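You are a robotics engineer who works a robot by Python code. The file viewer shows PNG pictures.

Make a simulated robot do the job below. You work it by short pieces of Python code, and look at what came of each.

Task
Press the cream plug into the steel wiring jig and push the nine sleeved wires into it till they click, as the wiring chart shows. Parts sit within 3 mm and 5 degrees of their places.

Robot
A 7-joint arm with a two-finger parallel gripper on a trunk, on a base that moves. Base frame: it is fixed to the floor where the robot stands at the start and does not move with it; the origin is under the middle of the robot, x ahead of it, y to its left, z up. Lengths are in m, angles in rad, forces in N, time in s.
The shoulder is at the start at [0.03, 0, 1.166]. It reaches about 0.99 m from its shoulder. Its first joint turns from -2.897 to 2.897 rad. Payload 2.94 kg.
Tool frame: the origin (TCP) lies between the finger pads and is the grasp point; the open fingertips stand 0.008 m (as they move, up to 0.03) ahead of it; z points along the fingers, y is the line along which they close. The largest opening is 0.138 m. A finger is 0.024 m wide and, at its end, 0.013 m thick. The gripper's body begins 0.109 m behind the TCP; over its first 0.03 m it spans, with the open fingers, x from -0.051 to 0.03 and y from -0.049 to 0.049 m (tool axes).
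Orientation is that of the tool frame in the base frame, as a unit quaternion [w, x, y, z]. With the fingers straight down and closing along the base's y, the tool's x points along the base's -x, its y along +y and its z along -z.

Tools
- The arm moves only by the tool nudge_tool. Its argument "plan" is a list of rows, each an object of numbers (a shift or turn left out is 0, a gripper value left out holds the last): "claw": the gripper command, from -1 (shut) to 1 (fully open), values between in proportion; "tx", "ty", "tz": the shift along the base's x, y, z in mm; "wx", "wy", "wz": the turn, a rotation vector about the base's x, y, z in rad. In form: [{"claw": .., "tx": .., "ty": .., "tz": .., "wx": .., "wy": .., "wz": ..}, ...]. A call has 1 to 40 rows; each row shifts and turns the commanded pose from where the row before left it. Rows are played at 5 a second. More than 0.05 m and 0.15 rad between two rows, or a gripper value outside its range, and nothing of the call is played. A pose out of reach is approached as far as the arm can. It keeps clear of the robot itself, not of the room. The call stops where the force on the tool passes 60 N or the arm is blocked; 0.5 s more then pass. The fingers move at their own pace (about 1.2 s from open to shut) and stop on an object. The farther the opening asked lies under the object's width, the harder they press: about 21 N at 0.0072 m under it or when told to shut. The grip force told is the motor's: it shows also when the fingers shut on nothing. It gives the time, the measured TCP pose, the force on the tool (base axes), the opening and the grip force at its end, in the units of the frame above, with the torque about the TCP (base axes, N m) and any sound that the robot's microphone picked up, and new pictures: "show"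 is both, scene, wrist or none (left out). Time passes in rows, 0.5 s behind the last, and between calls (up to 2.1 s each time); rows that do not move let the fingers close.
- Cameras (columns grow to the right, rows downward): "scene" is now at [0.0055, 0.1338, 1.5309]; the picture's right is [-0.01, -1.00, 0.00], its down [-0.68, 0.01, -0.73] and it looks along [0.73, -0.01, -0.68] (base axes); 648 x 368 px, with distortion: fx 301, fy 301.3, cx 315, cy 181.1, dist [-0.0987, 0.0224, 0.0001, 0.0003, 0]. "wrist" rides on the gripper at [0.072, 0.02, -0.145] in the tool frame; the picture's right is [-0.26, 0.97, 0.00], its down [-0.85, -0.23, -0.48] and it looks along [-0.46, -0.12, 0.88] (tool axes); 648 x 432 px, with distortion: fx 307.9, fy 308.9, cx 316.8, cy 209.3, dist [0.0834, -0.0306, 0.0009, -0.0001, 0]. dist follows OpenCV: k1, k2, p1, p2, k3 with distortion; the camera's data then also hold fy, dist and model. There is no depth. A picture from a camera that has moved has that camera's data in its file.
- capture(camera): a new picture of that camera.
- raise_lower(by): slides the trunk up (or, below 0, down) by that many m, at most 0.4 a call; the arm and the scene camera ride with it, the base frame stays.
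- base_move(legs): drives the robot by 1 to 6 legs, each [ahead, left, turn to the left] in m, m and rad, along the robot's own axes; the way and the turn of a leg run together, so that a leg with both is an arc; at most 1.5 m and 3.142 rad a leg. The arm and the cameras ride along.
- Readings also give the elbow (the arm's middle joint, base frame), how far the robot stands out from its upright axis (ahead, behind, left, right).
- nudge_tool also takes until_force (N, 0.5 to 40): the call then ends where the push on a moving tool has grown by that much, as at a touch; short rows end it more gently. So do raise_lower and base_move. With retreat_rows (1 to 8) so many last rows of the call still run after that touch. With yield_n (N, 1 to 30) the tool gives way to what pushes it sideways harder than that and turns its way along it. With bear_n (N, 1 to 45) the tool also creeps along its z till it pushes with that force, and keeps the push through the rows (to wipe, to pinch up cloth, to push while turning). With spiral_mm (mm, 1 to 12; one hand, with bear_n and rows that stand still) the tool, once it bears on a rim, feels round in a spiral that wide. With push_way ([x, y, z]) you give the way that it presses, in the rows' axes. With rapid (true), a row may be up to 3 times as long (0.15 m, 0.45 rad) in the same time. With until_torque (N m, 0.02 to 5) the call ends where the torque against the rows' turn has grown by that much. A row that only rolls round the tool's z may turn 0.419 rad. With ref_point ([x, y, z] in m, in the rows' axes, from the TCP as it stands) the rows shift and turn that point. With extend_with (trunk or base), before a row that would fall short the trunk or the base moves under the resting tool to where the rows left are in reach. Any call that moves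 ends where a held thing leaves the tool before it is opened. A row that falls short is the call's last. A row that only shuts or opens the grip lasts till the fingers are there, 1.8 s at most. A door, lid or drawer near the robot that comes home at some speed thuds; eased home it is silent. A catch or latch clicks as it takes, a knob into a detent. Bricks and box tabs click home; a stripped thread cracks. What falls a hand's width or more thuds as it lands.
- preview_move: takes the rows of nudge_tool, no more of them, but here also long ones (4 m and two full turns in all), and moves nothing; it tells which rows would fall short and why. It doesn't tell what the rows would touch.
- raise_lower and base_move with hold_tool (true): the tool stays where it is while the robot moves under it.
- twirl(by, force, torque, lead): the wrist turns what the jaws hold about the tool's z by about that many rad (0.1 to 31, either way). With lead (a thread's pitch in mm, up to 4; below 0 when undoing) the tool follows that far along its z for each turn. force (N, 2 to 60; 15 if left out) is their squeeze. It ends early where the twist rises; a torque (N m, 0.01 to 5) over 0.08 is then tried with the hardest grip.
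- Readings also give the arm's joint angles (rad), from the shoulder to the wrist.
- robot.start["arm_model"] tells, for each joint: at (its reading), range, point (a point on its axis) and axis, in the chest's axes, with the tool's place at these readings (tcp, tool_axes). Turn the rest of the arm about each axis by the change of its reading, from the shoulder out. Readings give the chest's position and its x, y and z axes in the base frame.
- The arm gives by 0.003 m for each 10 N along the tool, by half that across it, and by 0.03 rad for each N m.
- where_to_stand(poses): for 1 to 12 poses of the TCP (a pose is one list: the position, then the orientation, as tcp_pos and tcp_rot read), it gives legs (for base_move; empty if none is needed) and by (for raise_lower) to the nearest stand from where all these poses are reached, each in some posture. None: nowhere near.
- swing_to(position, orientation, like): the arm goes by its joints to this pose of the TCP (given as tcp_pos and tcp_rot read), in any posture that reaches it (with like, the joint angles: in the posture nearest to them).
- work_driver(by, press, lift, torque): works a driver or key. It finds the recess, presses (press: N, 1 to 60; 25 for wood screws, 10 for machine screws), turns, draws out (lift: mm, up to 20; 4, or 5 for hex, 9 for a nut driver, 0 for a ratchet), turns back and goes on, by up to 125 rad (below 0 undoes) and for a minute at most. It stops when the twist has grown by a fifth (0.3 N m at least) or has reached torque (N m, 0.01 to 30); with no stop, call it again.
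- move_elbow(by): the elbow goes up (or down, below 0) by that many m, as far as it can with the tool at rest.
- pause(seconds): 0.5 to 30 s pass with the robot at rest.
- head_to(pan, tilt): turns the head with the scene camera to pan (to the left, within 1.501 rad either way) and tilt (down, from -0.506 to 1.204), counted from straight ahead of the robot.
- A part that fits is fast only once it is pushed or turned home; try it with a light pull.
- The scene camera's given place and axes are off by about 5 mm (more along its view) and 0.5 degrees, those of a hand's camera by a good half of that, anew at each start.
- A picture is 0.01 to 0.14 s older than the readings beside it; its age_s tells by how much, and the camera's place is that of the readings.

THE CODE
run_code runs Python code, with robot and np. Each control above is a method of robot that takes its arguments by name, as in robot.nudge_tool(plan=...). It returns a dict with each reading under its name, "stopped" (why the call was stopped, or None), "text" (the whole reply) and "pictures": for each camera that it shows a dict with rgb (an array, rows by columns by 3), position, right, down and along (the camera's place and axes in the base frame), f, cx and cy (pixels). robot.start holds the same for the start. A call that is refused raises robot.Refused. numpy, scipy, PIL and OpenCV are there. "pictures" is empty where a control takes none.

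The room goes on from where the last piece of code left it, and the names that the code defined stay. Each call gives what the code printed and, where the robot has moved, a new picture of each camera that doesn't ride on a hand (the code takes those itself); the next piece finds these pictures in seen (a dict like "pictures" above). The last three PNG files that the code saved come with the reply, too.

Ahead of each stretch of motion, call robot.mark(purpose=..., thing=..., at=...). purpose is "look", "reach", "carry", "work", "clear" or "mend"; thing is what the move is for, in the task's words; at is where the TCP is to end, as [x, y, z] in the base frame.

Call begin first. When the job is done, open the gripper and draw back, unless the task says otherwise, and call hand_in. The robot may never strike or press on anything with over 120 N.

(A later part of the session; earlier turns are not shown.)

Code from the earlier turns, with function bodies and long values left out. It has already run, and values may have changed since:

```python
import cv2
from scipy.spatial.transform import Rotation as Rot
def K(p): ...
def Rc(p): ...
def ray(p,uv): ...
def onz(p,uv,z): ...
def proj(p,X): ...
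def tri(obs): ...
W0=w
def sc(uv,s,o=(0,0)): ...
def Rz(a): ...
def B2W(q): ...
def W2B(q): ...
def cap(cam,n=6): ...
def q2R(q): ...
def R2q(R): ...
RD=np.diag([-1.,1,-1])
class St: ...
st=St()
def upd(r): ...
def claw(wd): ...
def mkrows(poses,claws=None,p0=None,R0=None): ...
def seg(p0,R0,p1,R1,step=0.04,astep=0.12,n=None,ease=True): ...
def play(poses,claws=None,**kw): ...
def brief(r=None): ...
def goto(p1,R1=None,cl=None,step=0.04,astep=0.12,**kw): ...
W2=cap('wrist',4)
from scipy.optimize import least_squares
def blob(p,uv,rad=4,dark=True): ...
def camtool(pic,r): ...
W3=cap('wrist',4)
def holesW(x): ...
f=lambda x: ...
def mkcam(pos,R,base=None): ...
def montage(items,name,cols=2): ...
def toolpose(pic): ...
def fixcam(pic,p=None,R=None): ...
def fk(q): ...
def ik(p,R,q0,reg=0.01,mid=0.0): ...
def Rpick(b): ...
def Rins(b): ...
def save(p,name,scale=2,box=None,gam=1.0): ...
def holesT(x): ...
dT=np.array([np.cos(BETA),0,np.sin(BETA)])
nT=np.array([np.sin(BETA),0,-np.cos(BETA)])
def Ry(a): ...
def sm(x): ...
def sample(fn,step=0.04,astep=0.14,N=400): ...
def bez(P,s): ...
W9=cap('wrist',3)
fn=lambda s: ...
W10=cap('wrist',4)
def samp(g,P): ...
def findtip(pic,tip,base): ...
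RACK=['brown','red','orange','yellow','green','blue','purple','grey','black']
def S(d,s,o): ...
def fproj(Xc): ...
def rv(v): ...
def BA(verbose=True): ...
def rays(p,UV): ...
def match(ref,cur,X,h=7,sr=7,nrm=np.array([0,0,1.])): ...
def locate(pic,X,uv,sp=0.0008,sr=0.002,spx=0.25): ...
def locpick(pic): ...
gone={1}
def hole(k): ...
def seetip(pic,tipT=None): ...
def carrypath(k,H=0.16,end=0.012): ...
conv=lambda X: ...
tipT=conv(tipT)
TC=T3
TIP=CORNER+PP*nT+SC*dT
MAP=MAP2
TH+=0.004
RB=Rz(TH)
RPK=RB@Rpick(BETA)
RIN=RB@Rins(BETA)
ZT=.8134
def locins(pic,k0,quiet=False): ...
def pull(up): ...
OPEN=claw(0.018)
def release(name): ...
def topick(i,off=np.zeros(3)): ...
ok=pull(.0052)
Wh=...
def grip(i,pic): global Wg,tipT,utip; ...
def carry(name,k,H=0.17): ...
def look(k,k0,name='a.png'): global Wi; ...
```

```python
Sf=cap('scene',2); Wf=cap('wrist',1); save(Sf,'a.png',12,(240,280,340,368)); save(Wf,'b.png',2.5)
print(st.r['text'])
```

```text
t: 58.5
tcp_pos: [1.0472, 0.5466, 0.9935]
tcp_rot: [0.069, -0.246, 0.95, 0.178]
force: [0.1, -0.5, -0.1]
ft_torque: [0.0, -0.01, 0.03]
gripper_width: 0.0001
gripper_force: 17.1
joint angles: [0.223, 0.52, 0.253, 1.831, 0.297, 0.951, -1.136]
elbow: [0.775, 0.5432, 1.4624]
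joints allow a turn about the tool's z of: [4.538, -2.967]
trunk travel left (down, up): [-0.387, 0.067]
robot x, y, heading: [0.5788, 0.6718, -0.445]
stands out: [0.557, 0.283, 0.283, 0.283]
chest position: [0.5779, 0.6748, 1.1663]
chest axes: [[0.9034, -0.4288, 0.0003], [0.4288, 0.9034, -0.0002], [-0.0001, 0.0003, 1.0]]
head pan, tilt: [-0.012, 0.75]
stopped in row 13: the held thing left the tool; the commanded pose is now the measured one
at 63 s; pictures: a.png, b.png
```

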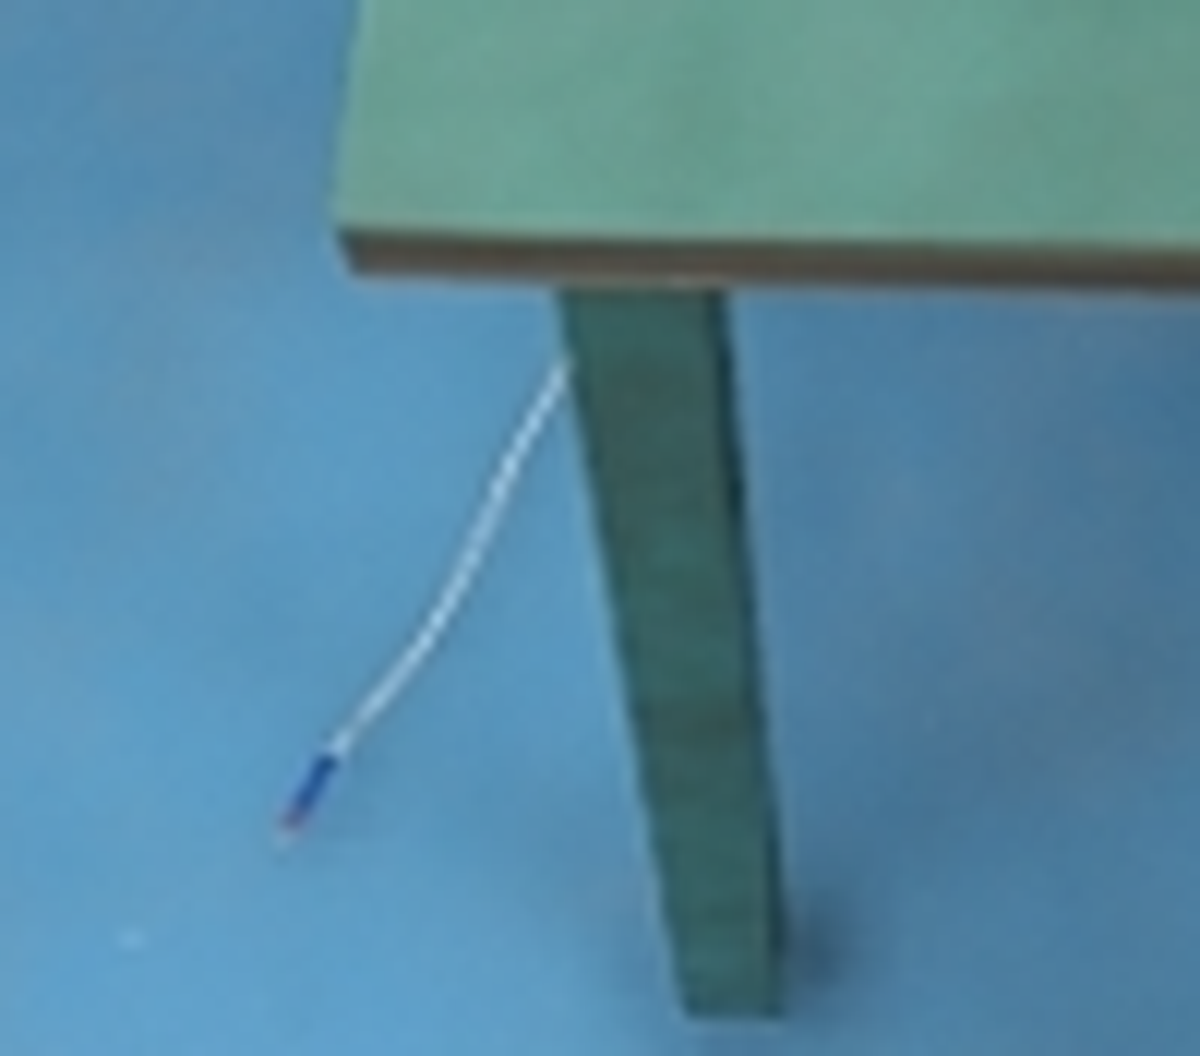

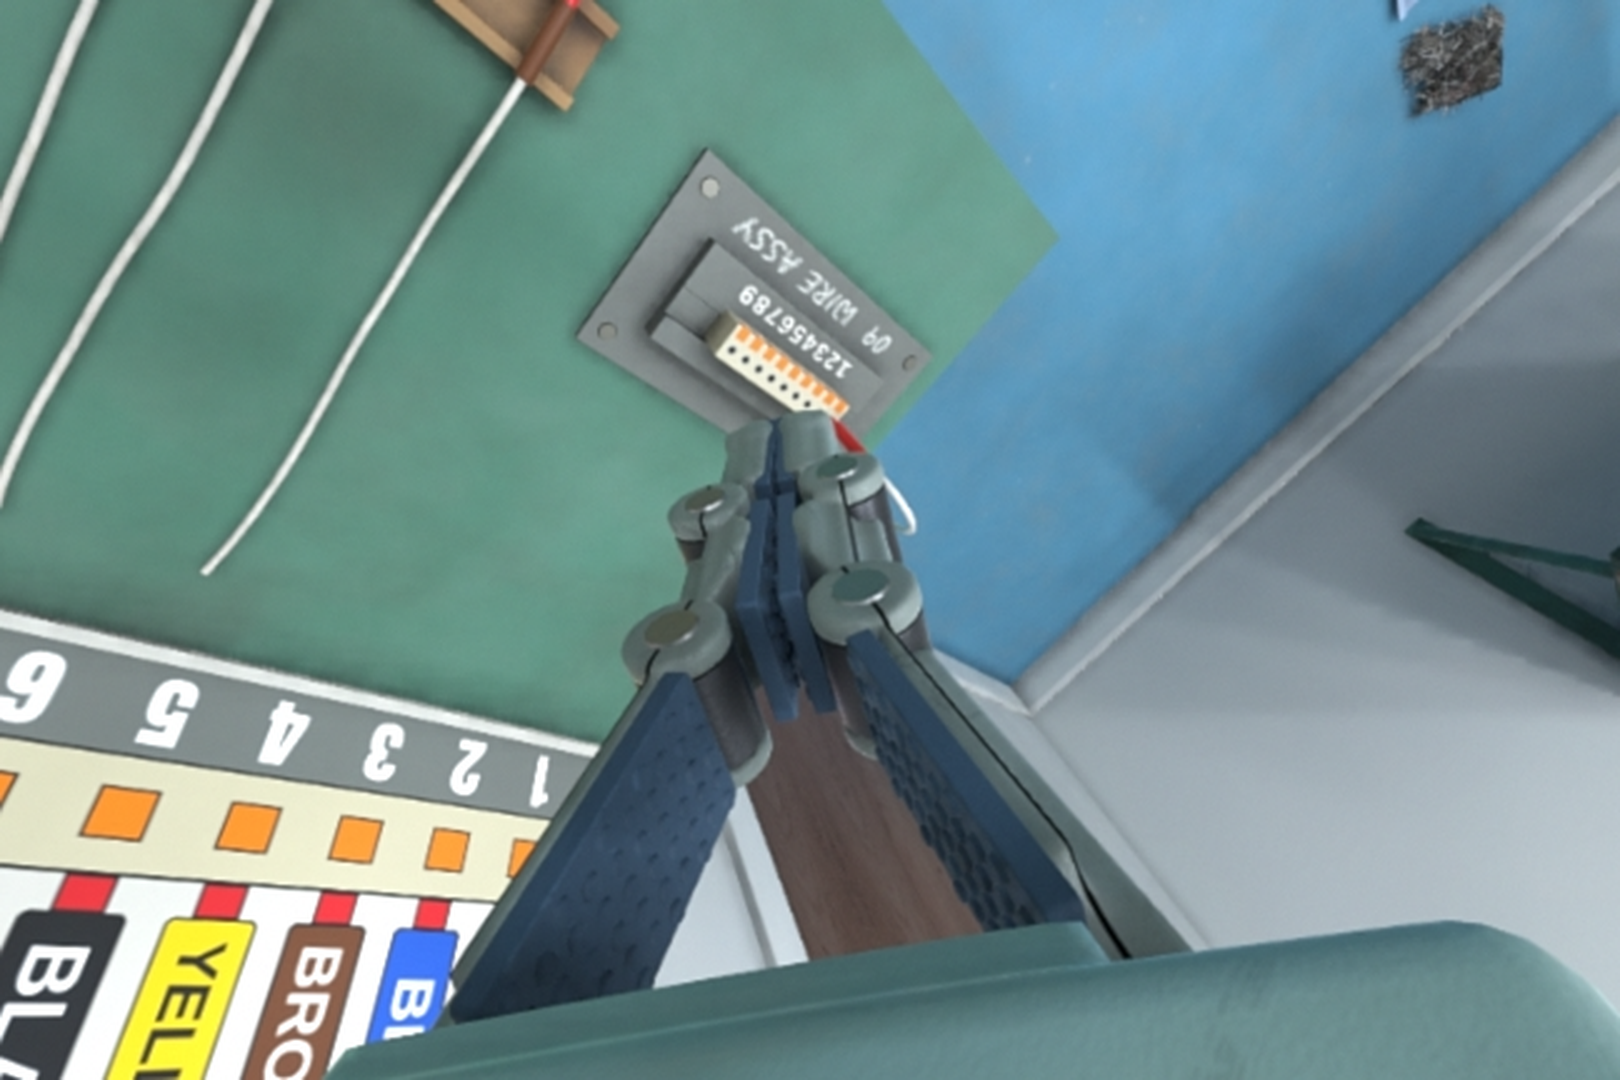

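```python
of=(240,280)
for n,uv,z in [('collar',(288,826),.003),('sleeve end',(331,758),.003),('mid',(430,635),.002),('tail',(568,362),.002),('legFL',(686,1018),0),('legFR',(783,1018),0),('corner',(335,228),.80)]: print(n,W2B(onz(Sf,sc(uv,12,of),z)))
print('door',W2B(onz(Sf,(230,264),0)),W2B(onz(Sf,(110,261),0)),'room corner',W2B(onz(Sf,(42,259),0)),'base',W2B([.5788,.6718,0]),TH)
Sf2=cap('scene',1)
its=[]
for Wk,w_ in [(W0,.1378),(W2,.1001),(W3,.0947),(W9,.0852),(W10,.0175)]:
    z={.1378:.007,.1001:.020,.0947:.0215,.0852:.024,.0175:.0276}[w_]
    for sg in (-1,1):
        c=np.round(proj(TC,[-.0008,sg*w_/2,z])[0]).astype(int); print(w_,sg,c-[20,30]); its.append((Wk,(c[0]-20,c[1]-30,c[0]+20,c[1]+30),9))
montage(its[0::2]+its[1::2],'a.png',5); save(Sf2,'b.png',12,(240,280,340,368))
```

```text
collar [0.6731 1.2529 0.003 ]
sleeve end [0.6999 1.239  0.003 ]
mid [0.7504 1.2044 0.002 ]
tail [0.8682 1.157  0.002 ]
legFL [0.6078 1.0909 0.    ]
legFR [0.6087 1.0535 0.    ]
corner [0.5504 1.1261 0.8   ]
door [1.1309 1.5122 0.    ] [1.1164 2.2568 0.    ] room corner [1.1048 2.7173 0.    ] base [0.2068 0.8623 0.    ] -0.4757482395344803
0.1378 -1 [179 198]
0.1378 1 [428 138]
0.1001 -1 [216 179]
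0.1001 1 [384 138]
0.0947 -1 [221 177]
0.0947 1 [378 138]
0.0852 -1 [229 173]
0.0852 1 [369 139]
0.0175 -1 [283 157]
0.0175 1 [311 151]
at 65 s; pictures: a.png, b.png
```

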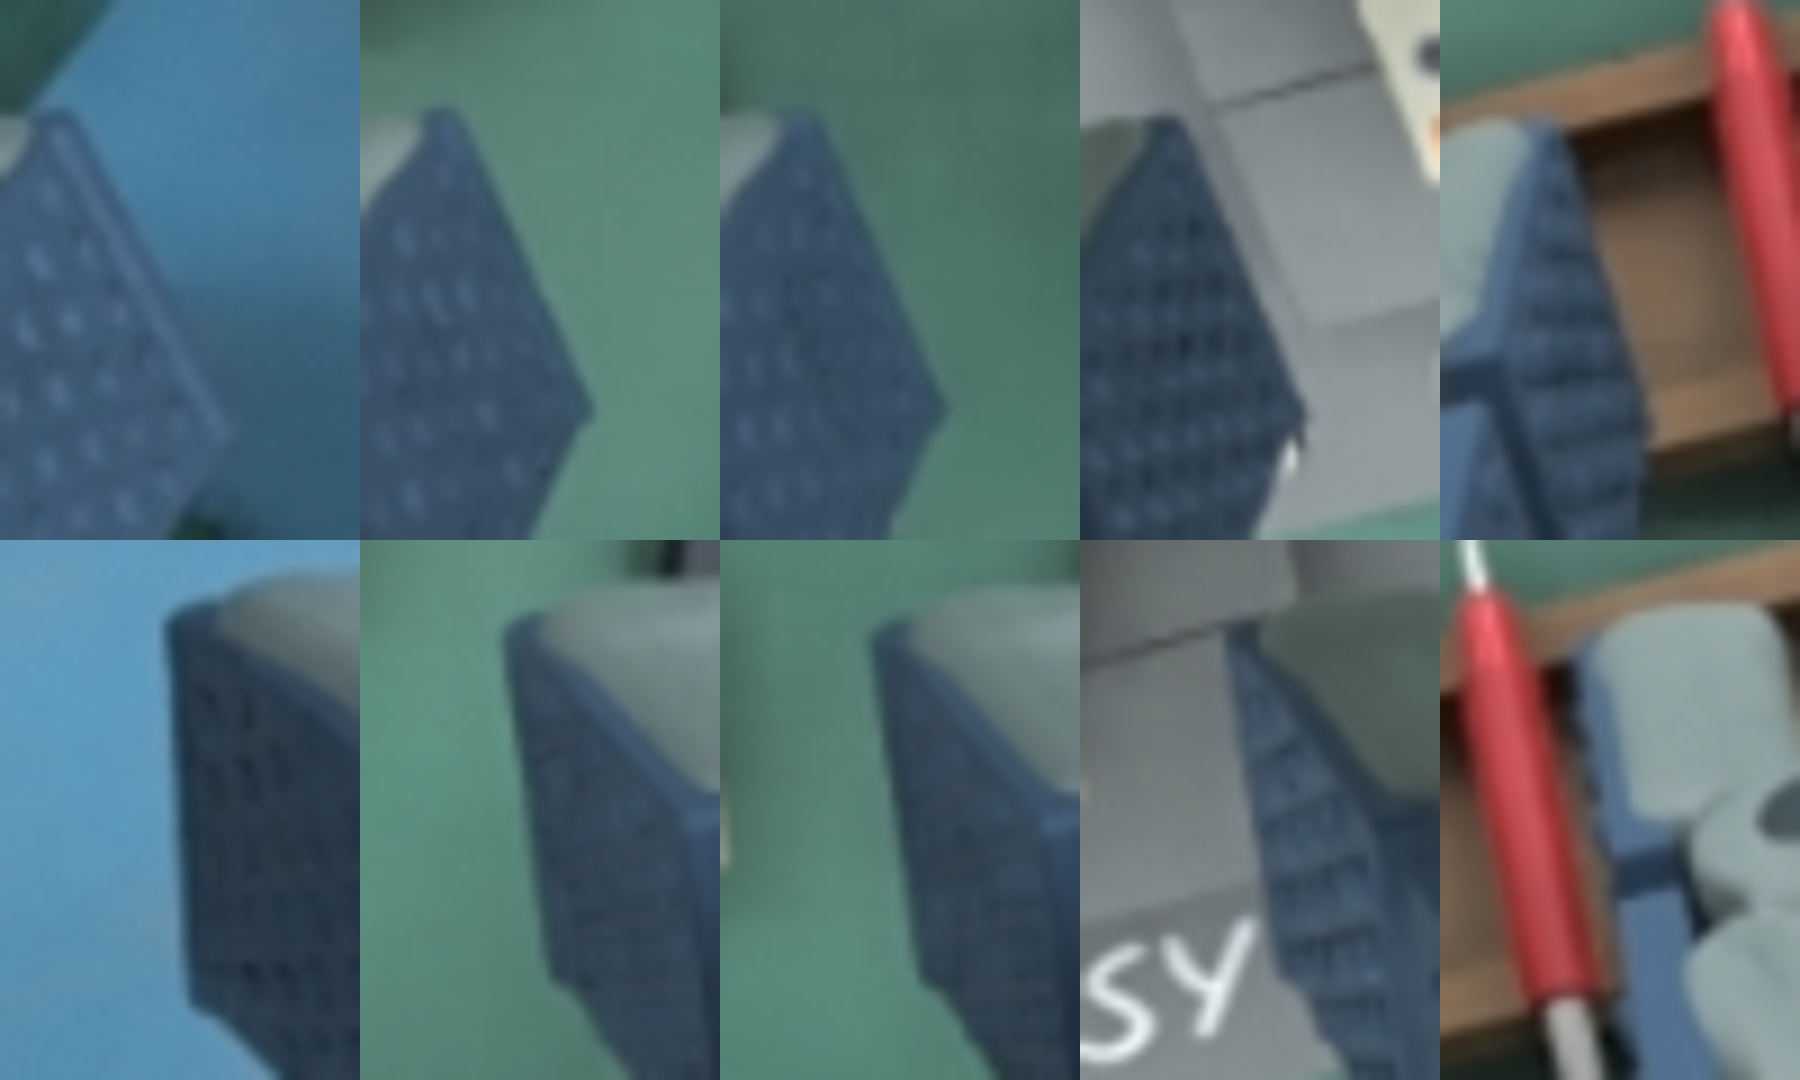

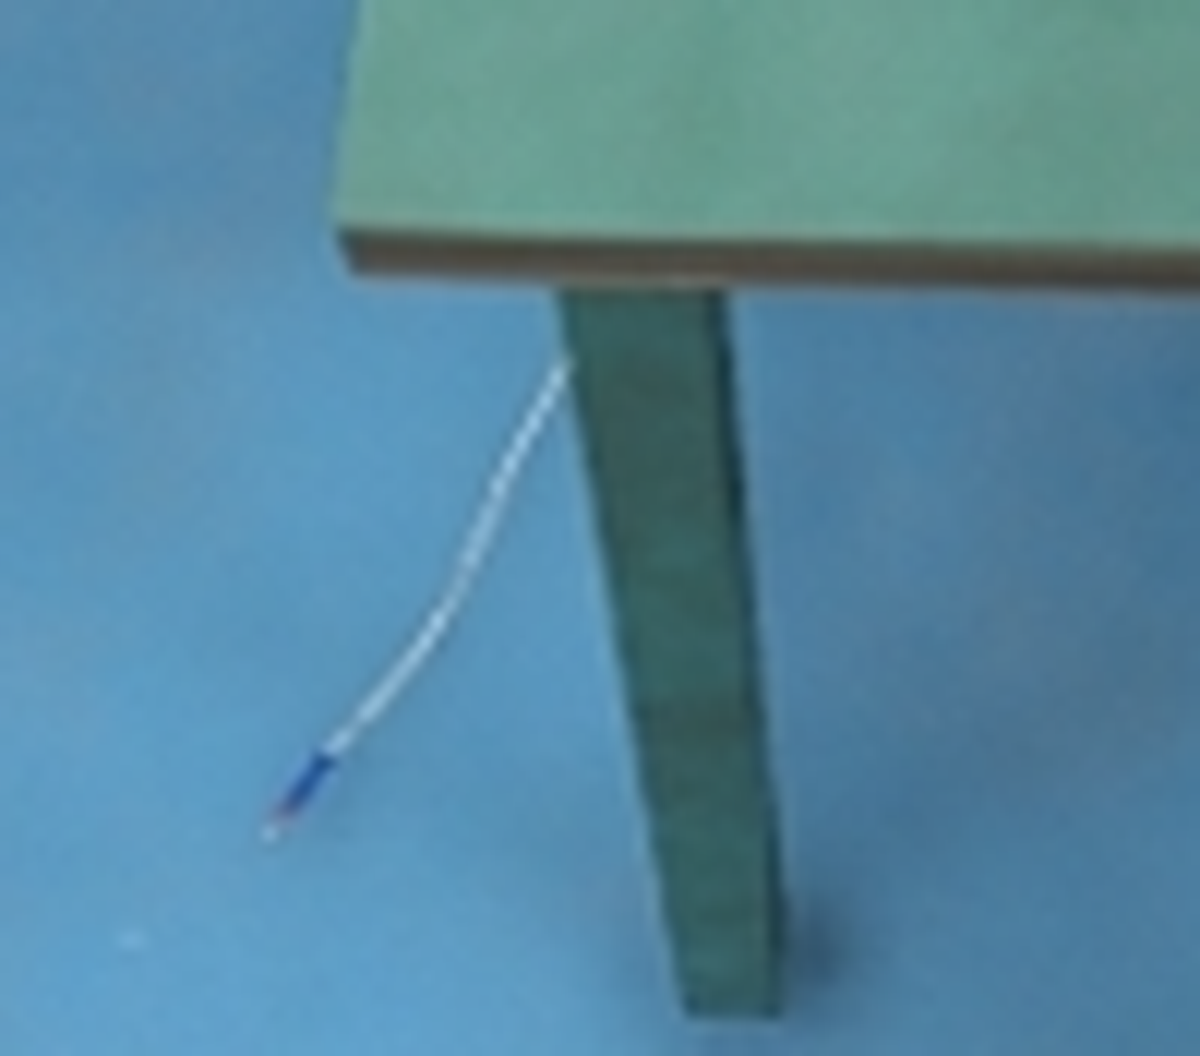

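```python
OL=[(179,198),(216,179),(221,177),(229,173),(283,157)];OR=[(428,138),(384,138),(378,138),(369,139),(311,151)];WW=[.1378,.1001,.0947,.0852,.0175]
Lp=[(72,107),(453,105),(817,107),(1178,115),(1560,121)];Lm=[(236,433),(596,407),(950,407),(1310,413),(1654,441)]
Rp_=[(164,620),(501,630),(868,633),(1222,633),(1570,657)];Rm=[(192,1003),(552,979),(922,983),(1280,977),None]
def f(x):
    out=[]
    for i in range(5):
        for pts,O,sg,xx,dy in [(Lp,OL,-1,x[0],0),(Lm,OL,-1,x[1],0),(Rp_,OR,1,x[0],540),(Rm,OR,1,x[1],540)]:
            if pts[i] is None: continue
            out+=list(proj(TC,rv([x[9],0,x[10]])@np.array([xx,x[2]+sg*(WW[i]/2+x[3]),x[4+i]]))[0]-sc((pts[i][0]-360*i,pts[i][1]-dy),9,O[i]))
    return np.r_[out,x[9:]/.02]
o=least_squares(f,[.011,-.013,0,0,.007,.02,.021,.024,.027,0,0],x_scale=1e-3); print(o.x*1000,np.abs(o.fun).max())
g=B2W([0.686,1.248,0.03]); yawf=np.radians(-33)
for bu,bv in [(.21,1.3),(.25,1.33),(.3,1.33),(.33,1.4)]:
    c=np.array([bu,bv,1.166-.387])
    for z in (.03,.15,.35,.6):
        q,e=ik(np.array([.686,1.248,z])-c,Rz(yawf)@RD,np.array([0,1.6,0,1.0,0,.5,0]),0.003,0.01); print(bu,bv,z,np.round(q,2),round(e,4),fk(q)[2][3]+c)
print(robot.where_to_stand(poses=[list(map(float,g))+R2q(RB@Rz(yawf)@RD)])['text'])
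```

```text
[ 11.9335 -11.7124  -0.8185  -0.0653   5.3281  20.0139  21.1155  23.12    24.5289  -1.8704   2.5776] 0.9074738749540927
0.21 1.3 0.03 [ 0.09  1.89 -0.04  1.01  0.17  0.25  0.34] 0.0001 [0.5695 1.27   0.6332]
0.21 1.3 0.15 [ 0.09  1.52 -0.04  1.47  0.23  0.16  0.26] 0.0 [0.5998 1.2678 0.7624]
0.21 1.3 0.35 [ 0.05  0.99 -0.08  1.87  0.23  0.29  0.26] 0.0 [0.559  1.2812 0.9483]
0.21 1.3 0.6 [-0.02  0.42 -0.17  1.94  0.09  0.79  0.38] 0.0 [0.4178 1.2982 1.0939]
0.25 1.33 0.03 [ 0.18  1.86 -0.02  1.16  0.18  0.13  0.22] 0.0001 [0.6103 1.2693 0.6449]
0.25 1.33 0.15 [ 0.19  1.5  -0.01  1.59  0.19  0.05  0.19] 0.0 [0.6349 1.2615 0.7697]
0.25 1.33 0.35 [ 0.16  0.96 -0.05  1.99  0.21  0.2   0.19] 0.0 [0.5897 1.2797 0.9588]
0.25 1.33 0.6 [ 0.04  0.35 -0.18  2.06  0.09  0.74  0.3 ] 0.0 [0.4331 1.3174 1.1064]
0.3 1.33 0.03 [ 0.23  1.83  0.    1.33  0.17 -0.02  0.17] 0.0001 [0.6599 1.2528 0.6528]
0.3 1.33 0.15 [ 0.24  1.49  0.01  1.74  0.16 -0.09  0.18] 0.0 [0.6812 1.2442 0.7737]
0.3 1.33 0.35 [ 0.21  0.92 -0.02  2.15  0.19  0.07  0.17] 0.0001 [0.6307 1.2649 0.9689]
0.3 1.33 0.6 [ 0.06  0.24 -0.18  2.22  0.07  0.69  0.29] 0.0001 [0.4472 1.3167 1.1208]
0.33 1.4 0.03 [ 0.44  1.83  0.    1.35  0.06 -0.04  0.08] 0.0001 [0.6669 1.2561 0.6531]
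0.33 1.4 0.15 [ 0.44  1.49  0.    1.75  0.05 -0.1   0.09] 0.0 [0.687  1.2457 0.7737]
0.33 1.4 0.35 [ 0.43  0.92 -0.01  2.17  0.08  0.05  0.06] 0.0001 [0.639  1.2715 0.9698]
0.33 1.4 0.6 [ 0.21  0.23 -0.25  2.24  0.09  0.68  0.06] 0.0001 [0.4698 1.3681 1.1221]
legs: None
by: None
at 65 s; pictures: scene
```

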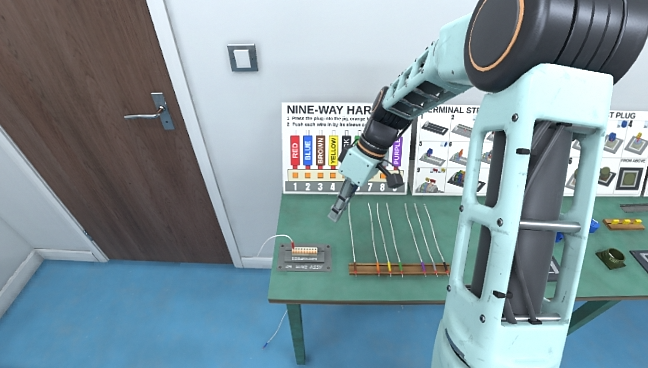

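```python
for z in (.03,.05,.08,.12,.2,.3,.4):
    out=[]
    for tilt in (0,-.3,-.6):
        R=RB@Rz(yawf)@Ry(tilt)@RD
        r_=robot.where_to_stand(poses=[list(map(float,B2W([.686,1.248,z])))+R2q(R)]); out.append((r_['legs'],r_['by']))
    print(z,out)
```

```text
0.03 [(None, None), (None, None), (None, None)]
0.05 [([[0.15, 0.525, 0.0]], -0.3), (None, None), (None, None)]
0.08 [([[0.075, 0.3, 0.0]], -0.3), ([[0.075, 0.375, 0.0]], -0.3), (None, None)]
0.12 [([[0.075, 0.3, 0.0]], -0.3), ([[0.075, 0.375, 0.0]], -0.3), ([[0.075, 0.3, 0.0]], -0.3)]
0.2 [([[0.075, 0.225, 0.0]], -0.3), ([[0.075, 0.225, 0.0]], -0.3), ([[0.075, 0.225, 0.0]], -0.3)]
0.3 [([[0.075, 0.075, 0.0]], -0.3), ([[0.075, 0.075, 0.0]], -0.3), ([[0.075, 0.075, 0.0]], -0.3)]
0.4 [([[0.075, 0.075, 0.0]], -0.2), ([[0.075, 0.075, 0.0]], -0.2), ([[0.0, 0.075, 0.0]], -0.3)]
at 65 s; pictures: scene
```

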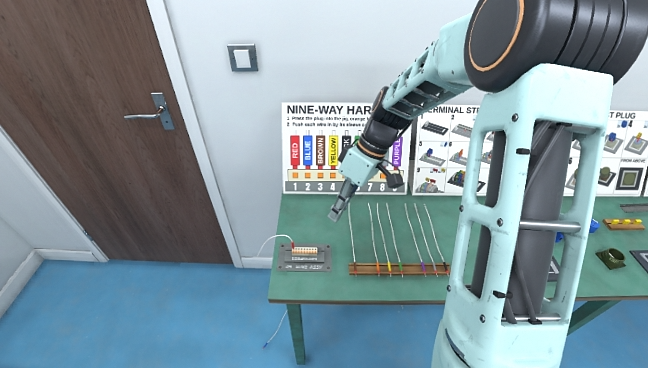

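```python
print('clutter',W2B(onz(fixcam(Wf),sc((1450,70),2.5),0)))
robot.mark(purpose='mend',thing='blue wire',at=list(B2W([.686,1.25,.026])))
hd=st.r['robot x, y, heading']; d=Rz(-hd[2])@(B2W([.26,1.38,0])-np.array([hd[0],hd[1],0]))
def resync(r): upd(r); st.cp=st.p.copy(); st.cR=st.R.copy(); brief()
resync(robot.base_move(legs=[[float(d[0]),float(d[1]),0.0]])); print(W2B(st.r['chest position']))
RF=RB@Rz(yawf)@RD
goto(B2W([.66,1.36,.53]),RF,claw(.03),step=.045); brief(); print(st.r['joint angles'],W2B(st.r['elbow']))
save(cap('wrist',1),'a.png',2)
```

```text
clutter [-0.3403  2.2545  0.    ]
t 70.3 B [0.7352 1.4765 0.9952] err mm [0. 0. 0.] rot [0. 0. 0.] F [-0.4 -0.7  0.1] w 0.0001 17.0 stop None {}
[0.2593 1.3796 1.1668]
t 73.9 B [0.6602 1.36   0.5308] err mm [0.2 0.  0.8] rot [ 0.002  0.002 -0.003] F [-0.4  0.2  0.4] w 0.03 0.0 stop None {"joints allow a turn about the tool's z of": [4.538, -5.585]}
[0.175, 1.518, 0.091, 1.696, 0.89, -0.115, -0.457] [0.6471 1.3281 1.1518]
at 74 s; pictures: scene, a.png
```

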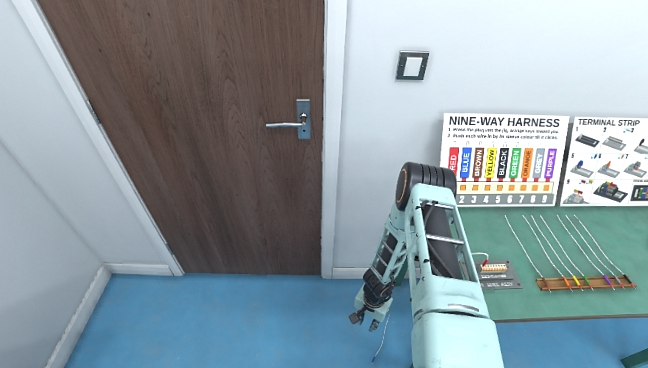

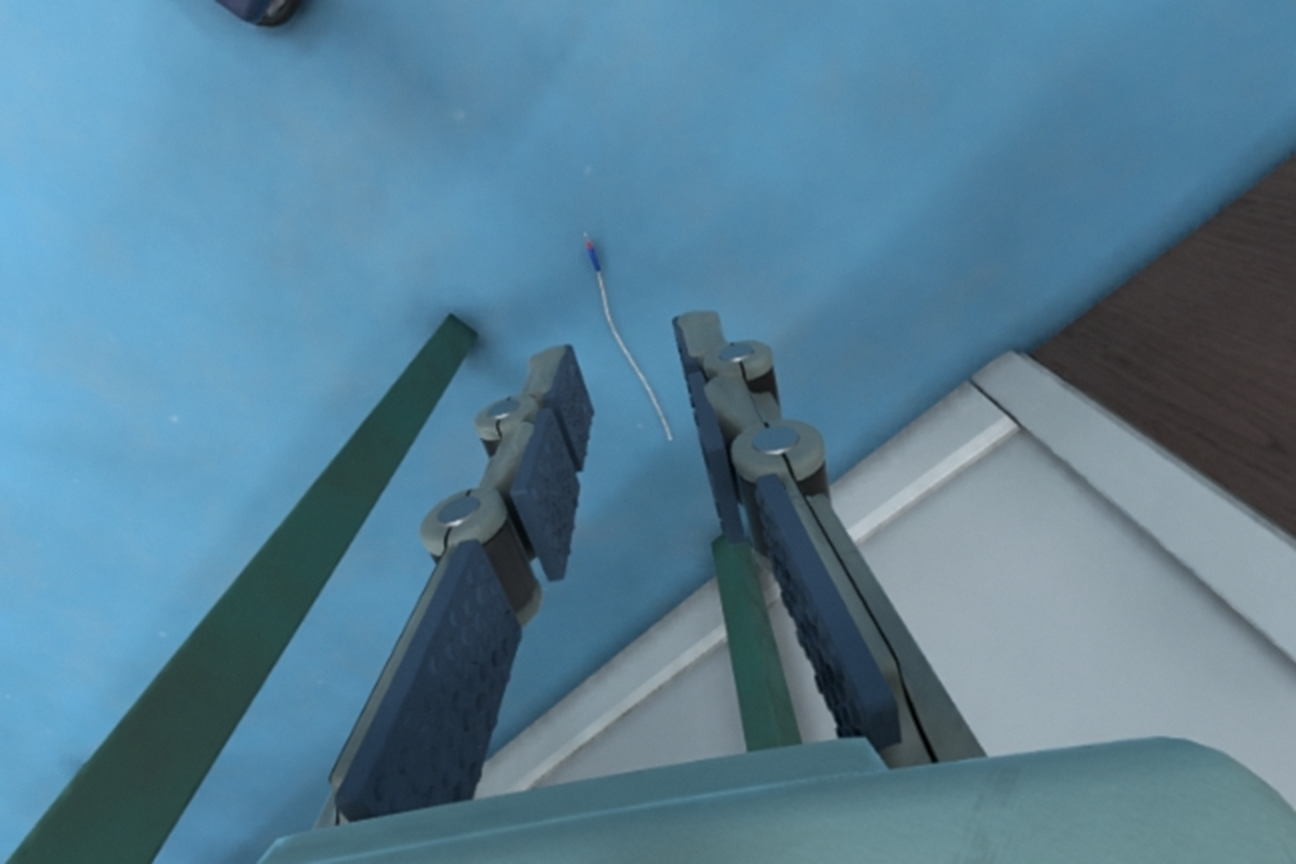

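```python
dn=st.r['trunk travel left (down, up)'][0]; resync(robot.raise_lower(by=dn+0.004)); print(st.r['joint angles'],W2B(st.r['elbow']),st.r['trunk travel left (down, up)'])
Wf1=cap('wrist',1); save(Wf1,'a.png',2)
```

```text
t 79.0 B [0.6598 1.36   0.1478] err mm [0. 0. 0.] rot [0. 0. 0.] F [-0.1  0.2 -0.8] w 0.03 0.0 stop None {}
[0.175, 1.517, 0.091, 1.698, 0.888, -0.115, -0.457] [0.6468 1.3279 0.7718] [-0.004, 0.45]
at 79 s; pictures: scene, a.png
```

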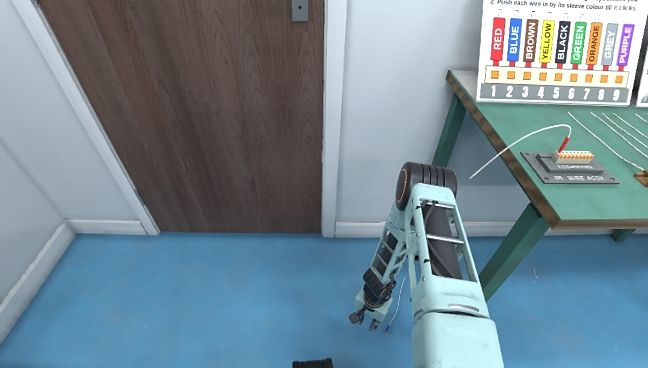

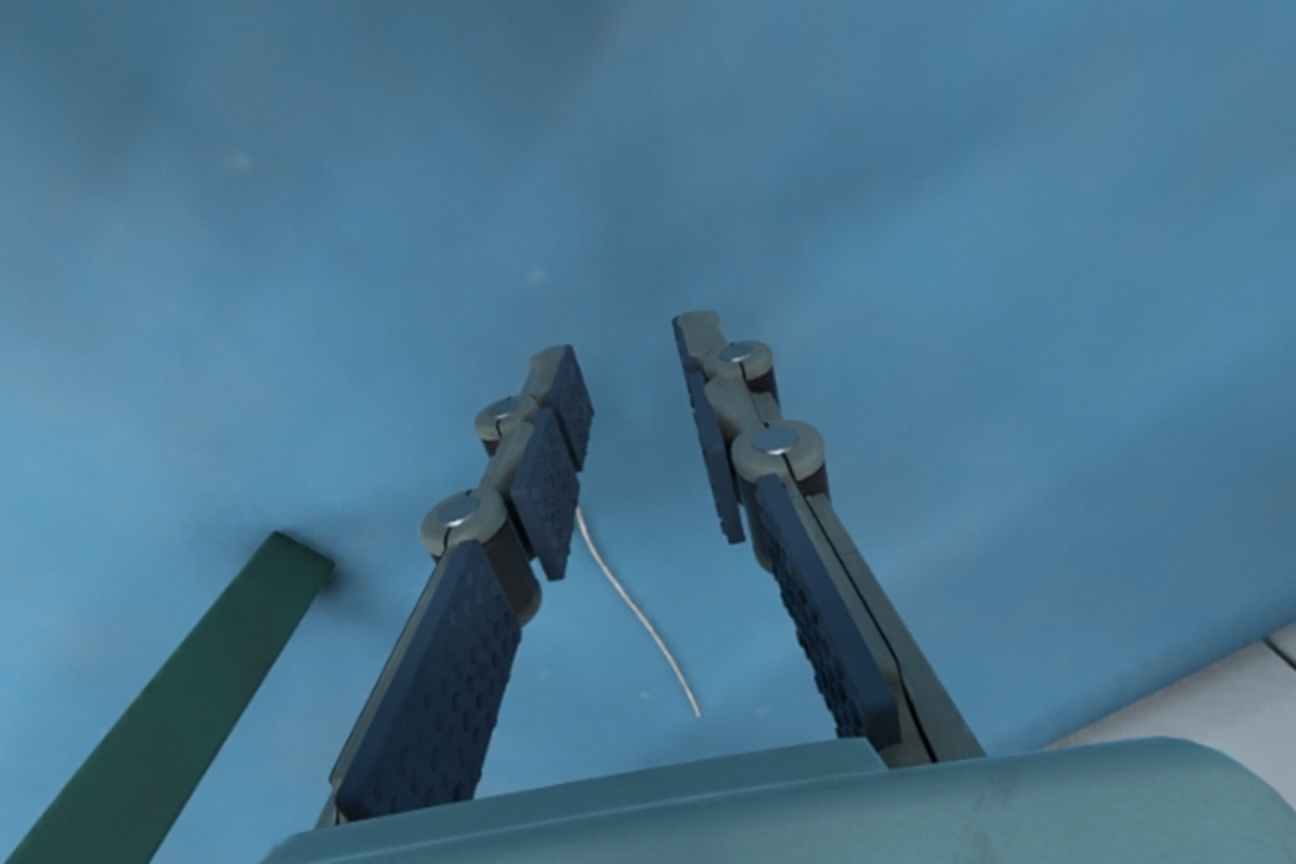

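```python
print(W2B(onz(seen['scene'],(388.5,327.5),.003)),W2B(onz(fixcam(Wf1),sc((578,510),2),.002)))
a=st.cp.copy(); b=B2W([.685,1.272,.06]); R0=st.cR.copy(); wv=Rot.from_matrix(RF@R0.T).as_rotvec()
ps,_=sample(lambda s:(bez([a,a-[0,0,.07],b],s),rv(wv*s)@R0),step=.025); print(robot.preview_move(plan=mkrows(ps+[(b-[0,0,.04],RF)]))['text'])
play(ps+[ps[-1]]); brief(); print(st.r['joint angles'],W2B(st.r['elbow']))
Wf2=cap('wrist',1); save(Wf2,'a.png',6,(220,90,420,270),.8)
```

```text
[0.692  1.2432 0.003 ] [0.7327 1.232  0.002 ]
every row is in reach
t 81.1 B [0.6843 1.2729 0.0591] err mm [-0.7  0.9 -0.9] rot [0.002 0.004 0.   ] F [0.1 0.4 0. ] w 0.03 0.0 stop None {"joints allow a turn about the tool's z of": [3.84, -4.363]}
[0.206, 1.784, -0.098, 1.274, 0.857, 0.129, -0.442] [0.6301 1.3147 0.674 ]
at 81 s; pictures: scene, a.png
```

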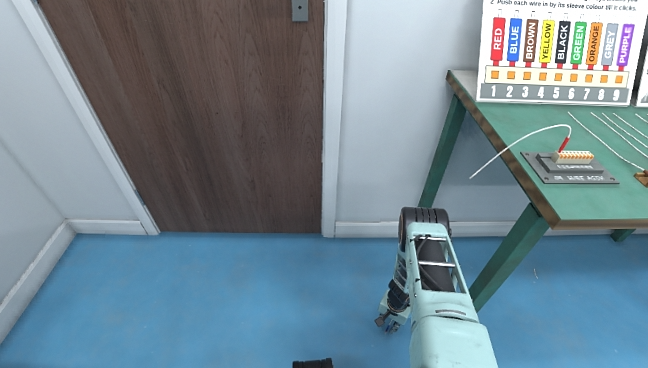

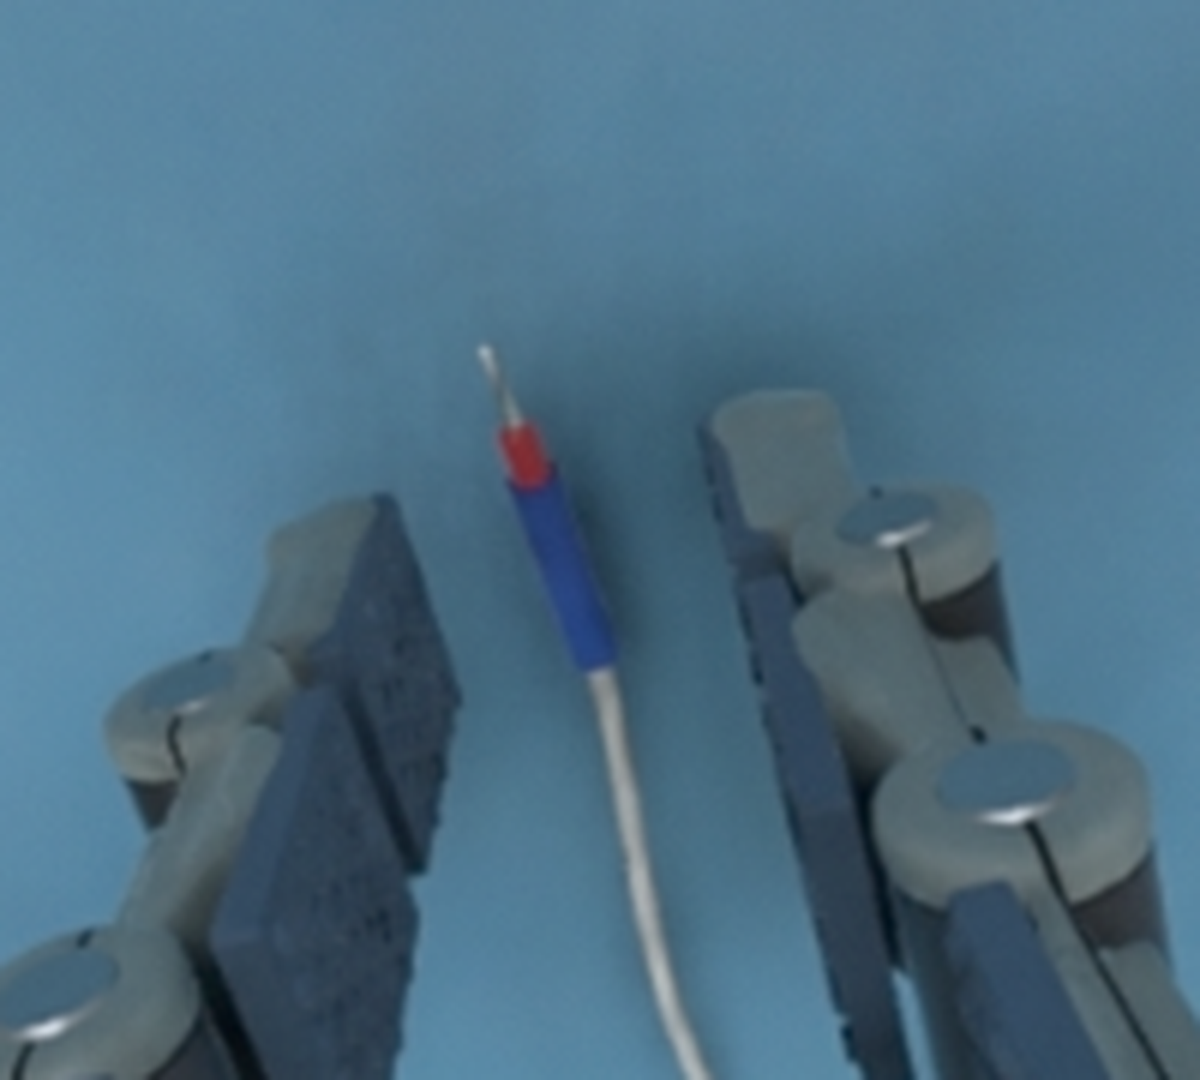

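```python
Ff=fixcam(Wf2); og=(220,90); P=[onz(Ff,sc(c,6,og),.003) for c in [(484,344),(533,482),(600,668)]]; print([W2B(x) for x in P],np.linalg.norm(P[0]-P[2]))
d=P[2]-P[0]; yw=np.arctan2(d[1],d[0]); print(np.degrees(yw-TH)); tp,tR=toolpose(Wf2)
RF=Rz(yw)@RD; c=(P[1]+P[2])/2; tg=c-RF@np.array([0,-.0008,0]); tg[2]=.034
dR=Rot.from_matrix(RF@tR.T).as_rotvec(); dR[:2]*=.6
ps=seg(st.cp,st.cR,st.cp+tg-tp,rv(dR)@st.cR,n=3); play(ps,[claw(.015)]*len(ps)); brief()
p1=st.cp.copy(); play([(p1-[0,0,.002*i],st.cR) for i in range(1,8)],until_force=2.5); brief()
Wf3=cap('wrist',1); save(Wf3,'a.png',8,(240,110,400,250),.8)
```

```text
[array([0.6697, 1.2758, 0.003 ]), array([0.6844, 1.2673, 0.003 ]), array([0.7062, 1.2548, 0.003 ])] 0.04206967058943798
-29.93021994338456
t 82.4 B [0.6938 1.2601 0.0344] err mm [-0.5 -0.3  0.2] rot [-0.003 -0.001 -0.004] F [ 0.6  1.1 -0.3] w 0.0151 0.0 stop None {"joints allow a turn about the tool's z of": [3.665, -4.189]}
t 83.9 B [0.693  1.2595 0.0278] err mm [0. 0. 0.] rot [0. 0. 0.] F [ 0.3  0.  -0.1] w 0.0151 0.0 stop stopped in row 5: the force on the tool changed by as much as was asked; the commanded pose now lies on the row's line, as far along as the tool got {"joints allow a turn about the tool's z of": [3.665, -4.014], 'stopped in row 5': "the force on the tool changed by as much as was asked; the commanded pose now lies on the row's line, as far along as the tool got"}
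at 84 s; pictures: scene, a.png
```

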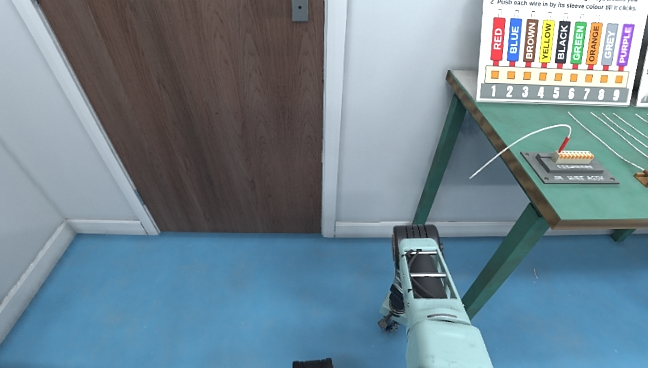

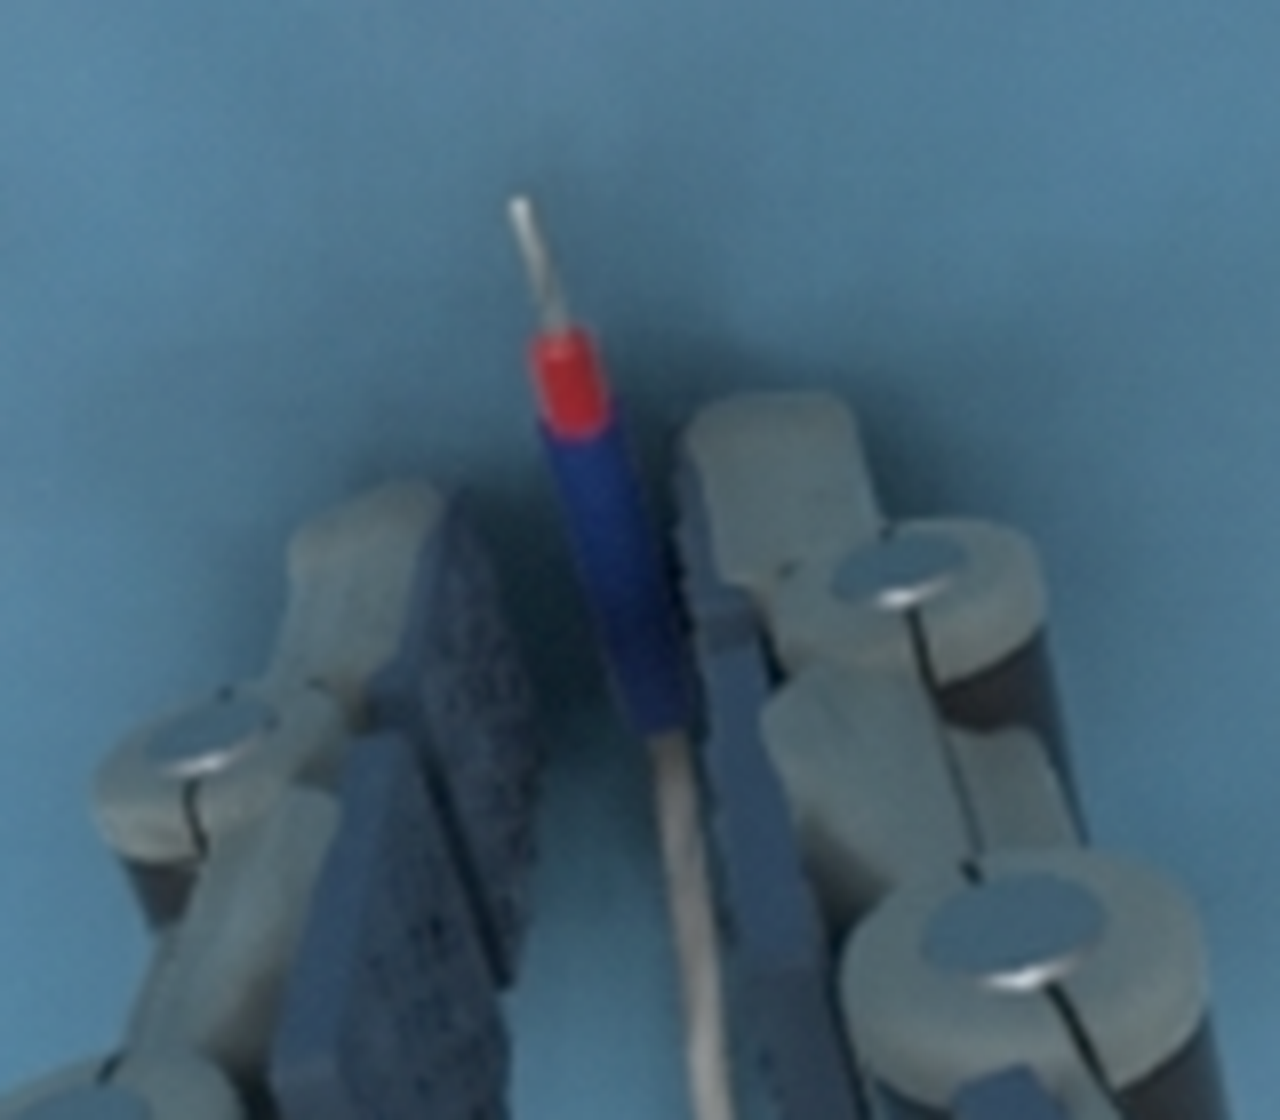

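```python
oh=(240,110)
for z in (.02,.023,.026): 
    P=[onz(TC,sc(c,8,oh),z) for c in [(517,197),(668,736)]]; print(z,P,np.linalg.norm(P[0]-P[1]))
p1=st.cp.copy()
play([(p1-[0,0,.0015],st.cR),(p1-[0,0,.003],st.cR),(p1-[0,0,.003],st.cR)],[None,-1,-1]); brief()
Wf4=cap('wrist',1)
ps=seg(st.cp,st.cR,p1+B2W([0,.005,.025]),st.cR,n=3); play(ps); brief()
Wf5=cap('wrist',1); montage([(Wf4,(260,110,370,250),7),(Wf5,(260,110,370,250),7)],'a.png')
```

```text
0.02 [array([0.0319, 0.0016, 0.02  ]), array([-0.0094,  0.0014,  0.02  ])] 0.041246581650974244
0.023 [array([0.0311, 0.0013, 0.023 ]), array([-0.0109,  0.0011,  0.023 ])] 0.042009159143066306
0.026 [array([0.0304, 0.001 , 0.026 ]), array([-0.0124,  0.0008,  0.026 ])] 0.04277173663515838
t 84.5 B [0.6947 1.2606 0.0262] err mm [1.7 1.1 1.4] rot [0. 0. 0.] F [-0.9  0.3  6.2] w 0.0056 19.9 stop None {"joints allow a turn about the tool's z of": [3.665, -4.014]}
t 86.0 B [0.6936 1.2631 0.0543] err mm [ 0.6 -1.3  1.5] rot [0. 0. 0.] F [-0.3 -1.  -0.1] w 0.0056 19.9 stop None {"joints allow a turn about the tool's z of": [3.665, -4.189]}
at 86 s; pictures: scene, a.png
```

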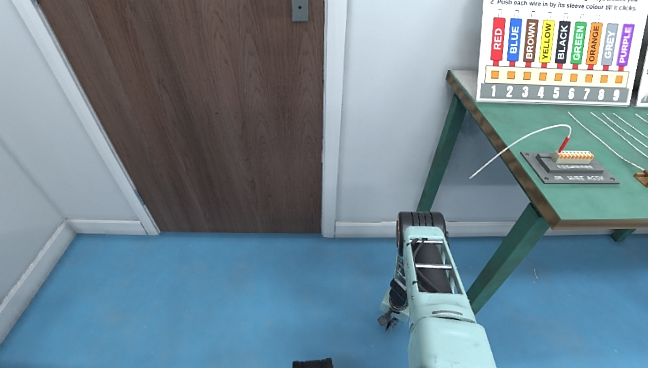

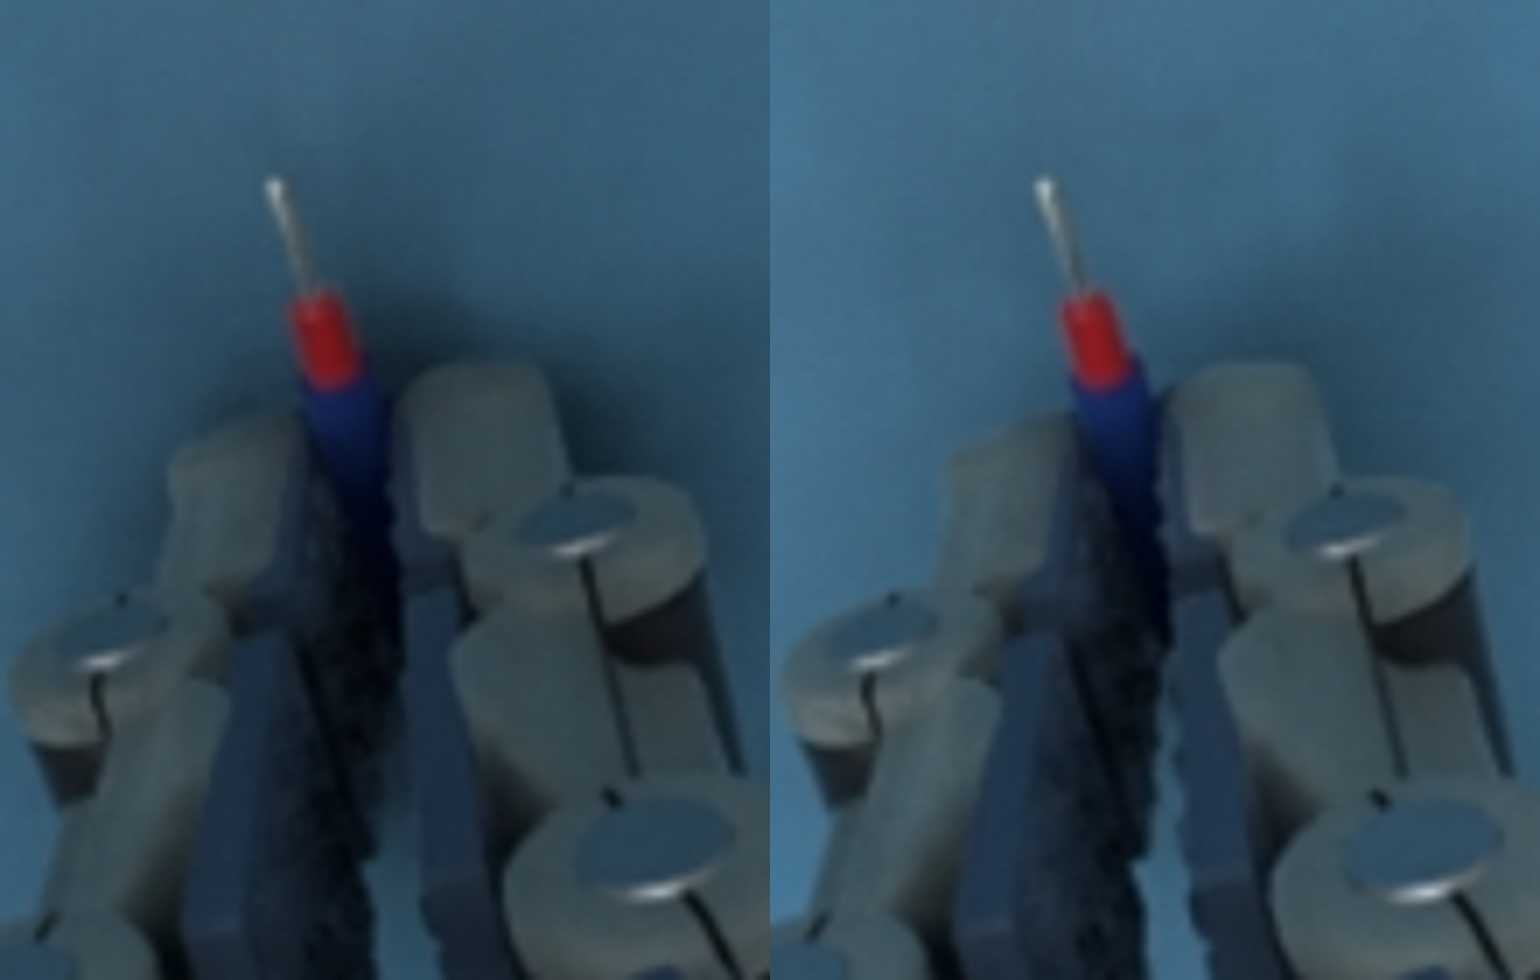

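```python
robot.mark(purpose='mend',thing='blue wire',at=list(MAP['t1']+B2W([.031,0,.023])))
RV=RB@RD; a=st.cp.copy(); b=B2W([.70,1.39,.15]); R0=st.cR.copy(); wv=Rot.from_matrix(RV@R0.T).as_rotvec()
ps,_=sample(lambda s:(bez([a,B2W([.69,1.37,.07]),b],s),rv(wv*s)@R0),step=.025,astep=.08); play(ps); brief()
assert not st.r['stopped']
resync(robot.raise_lower(by=0.387+st.r['trunk travel left (down, up)'][0])); assert not st.r['stopped']
goto(B2W([.69,1.40,1.09]),RV,step=.04); brief(); print(st.r['joint angles'],st.r['trunk travel left (down, up)'])
Wf6=cap('wrist',1); save(Wf6,'a.png',2); montage([(Wf5,(260,110,370,250),5),(Wf6,(260,110,370,250),5)],'b.png')
```

```text
t 88.2 B [0.7042 1.3923 0.1504] err mm [4.2 2.3 0.4] rot [-0.003 -0.003  0.003] F [ 0.8  0.9 -0.1] w 0.0056 20.3 stop None {"joints allow a turn about the tool's z of": [4.189, -4.189]}
t 93.7 B [0.7014 1.3909 0.5307] err mm [0. 0. 0.] rot [0. 0. 0.] F [-0.4 -0.   0.5] w 0.0056 19.8 stop None {}
t 97.4 B [0.6909 1.3997 1.0945] err mm [ 0.9 -0.3  4.5] rot [0.004 0.001 0.001] F [-0.2 -0.1  0.5] w 0.0056 19.7 stop None {"joints allow a turn about the tool's z of": [4.014, -2.967]}
[-0.606, 0.173, -0.644, 1.977, 0.126, 1.031, -0.077] [-0.387, 0.066]
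at 98 s; pictures: scene, a.png, b.png
```

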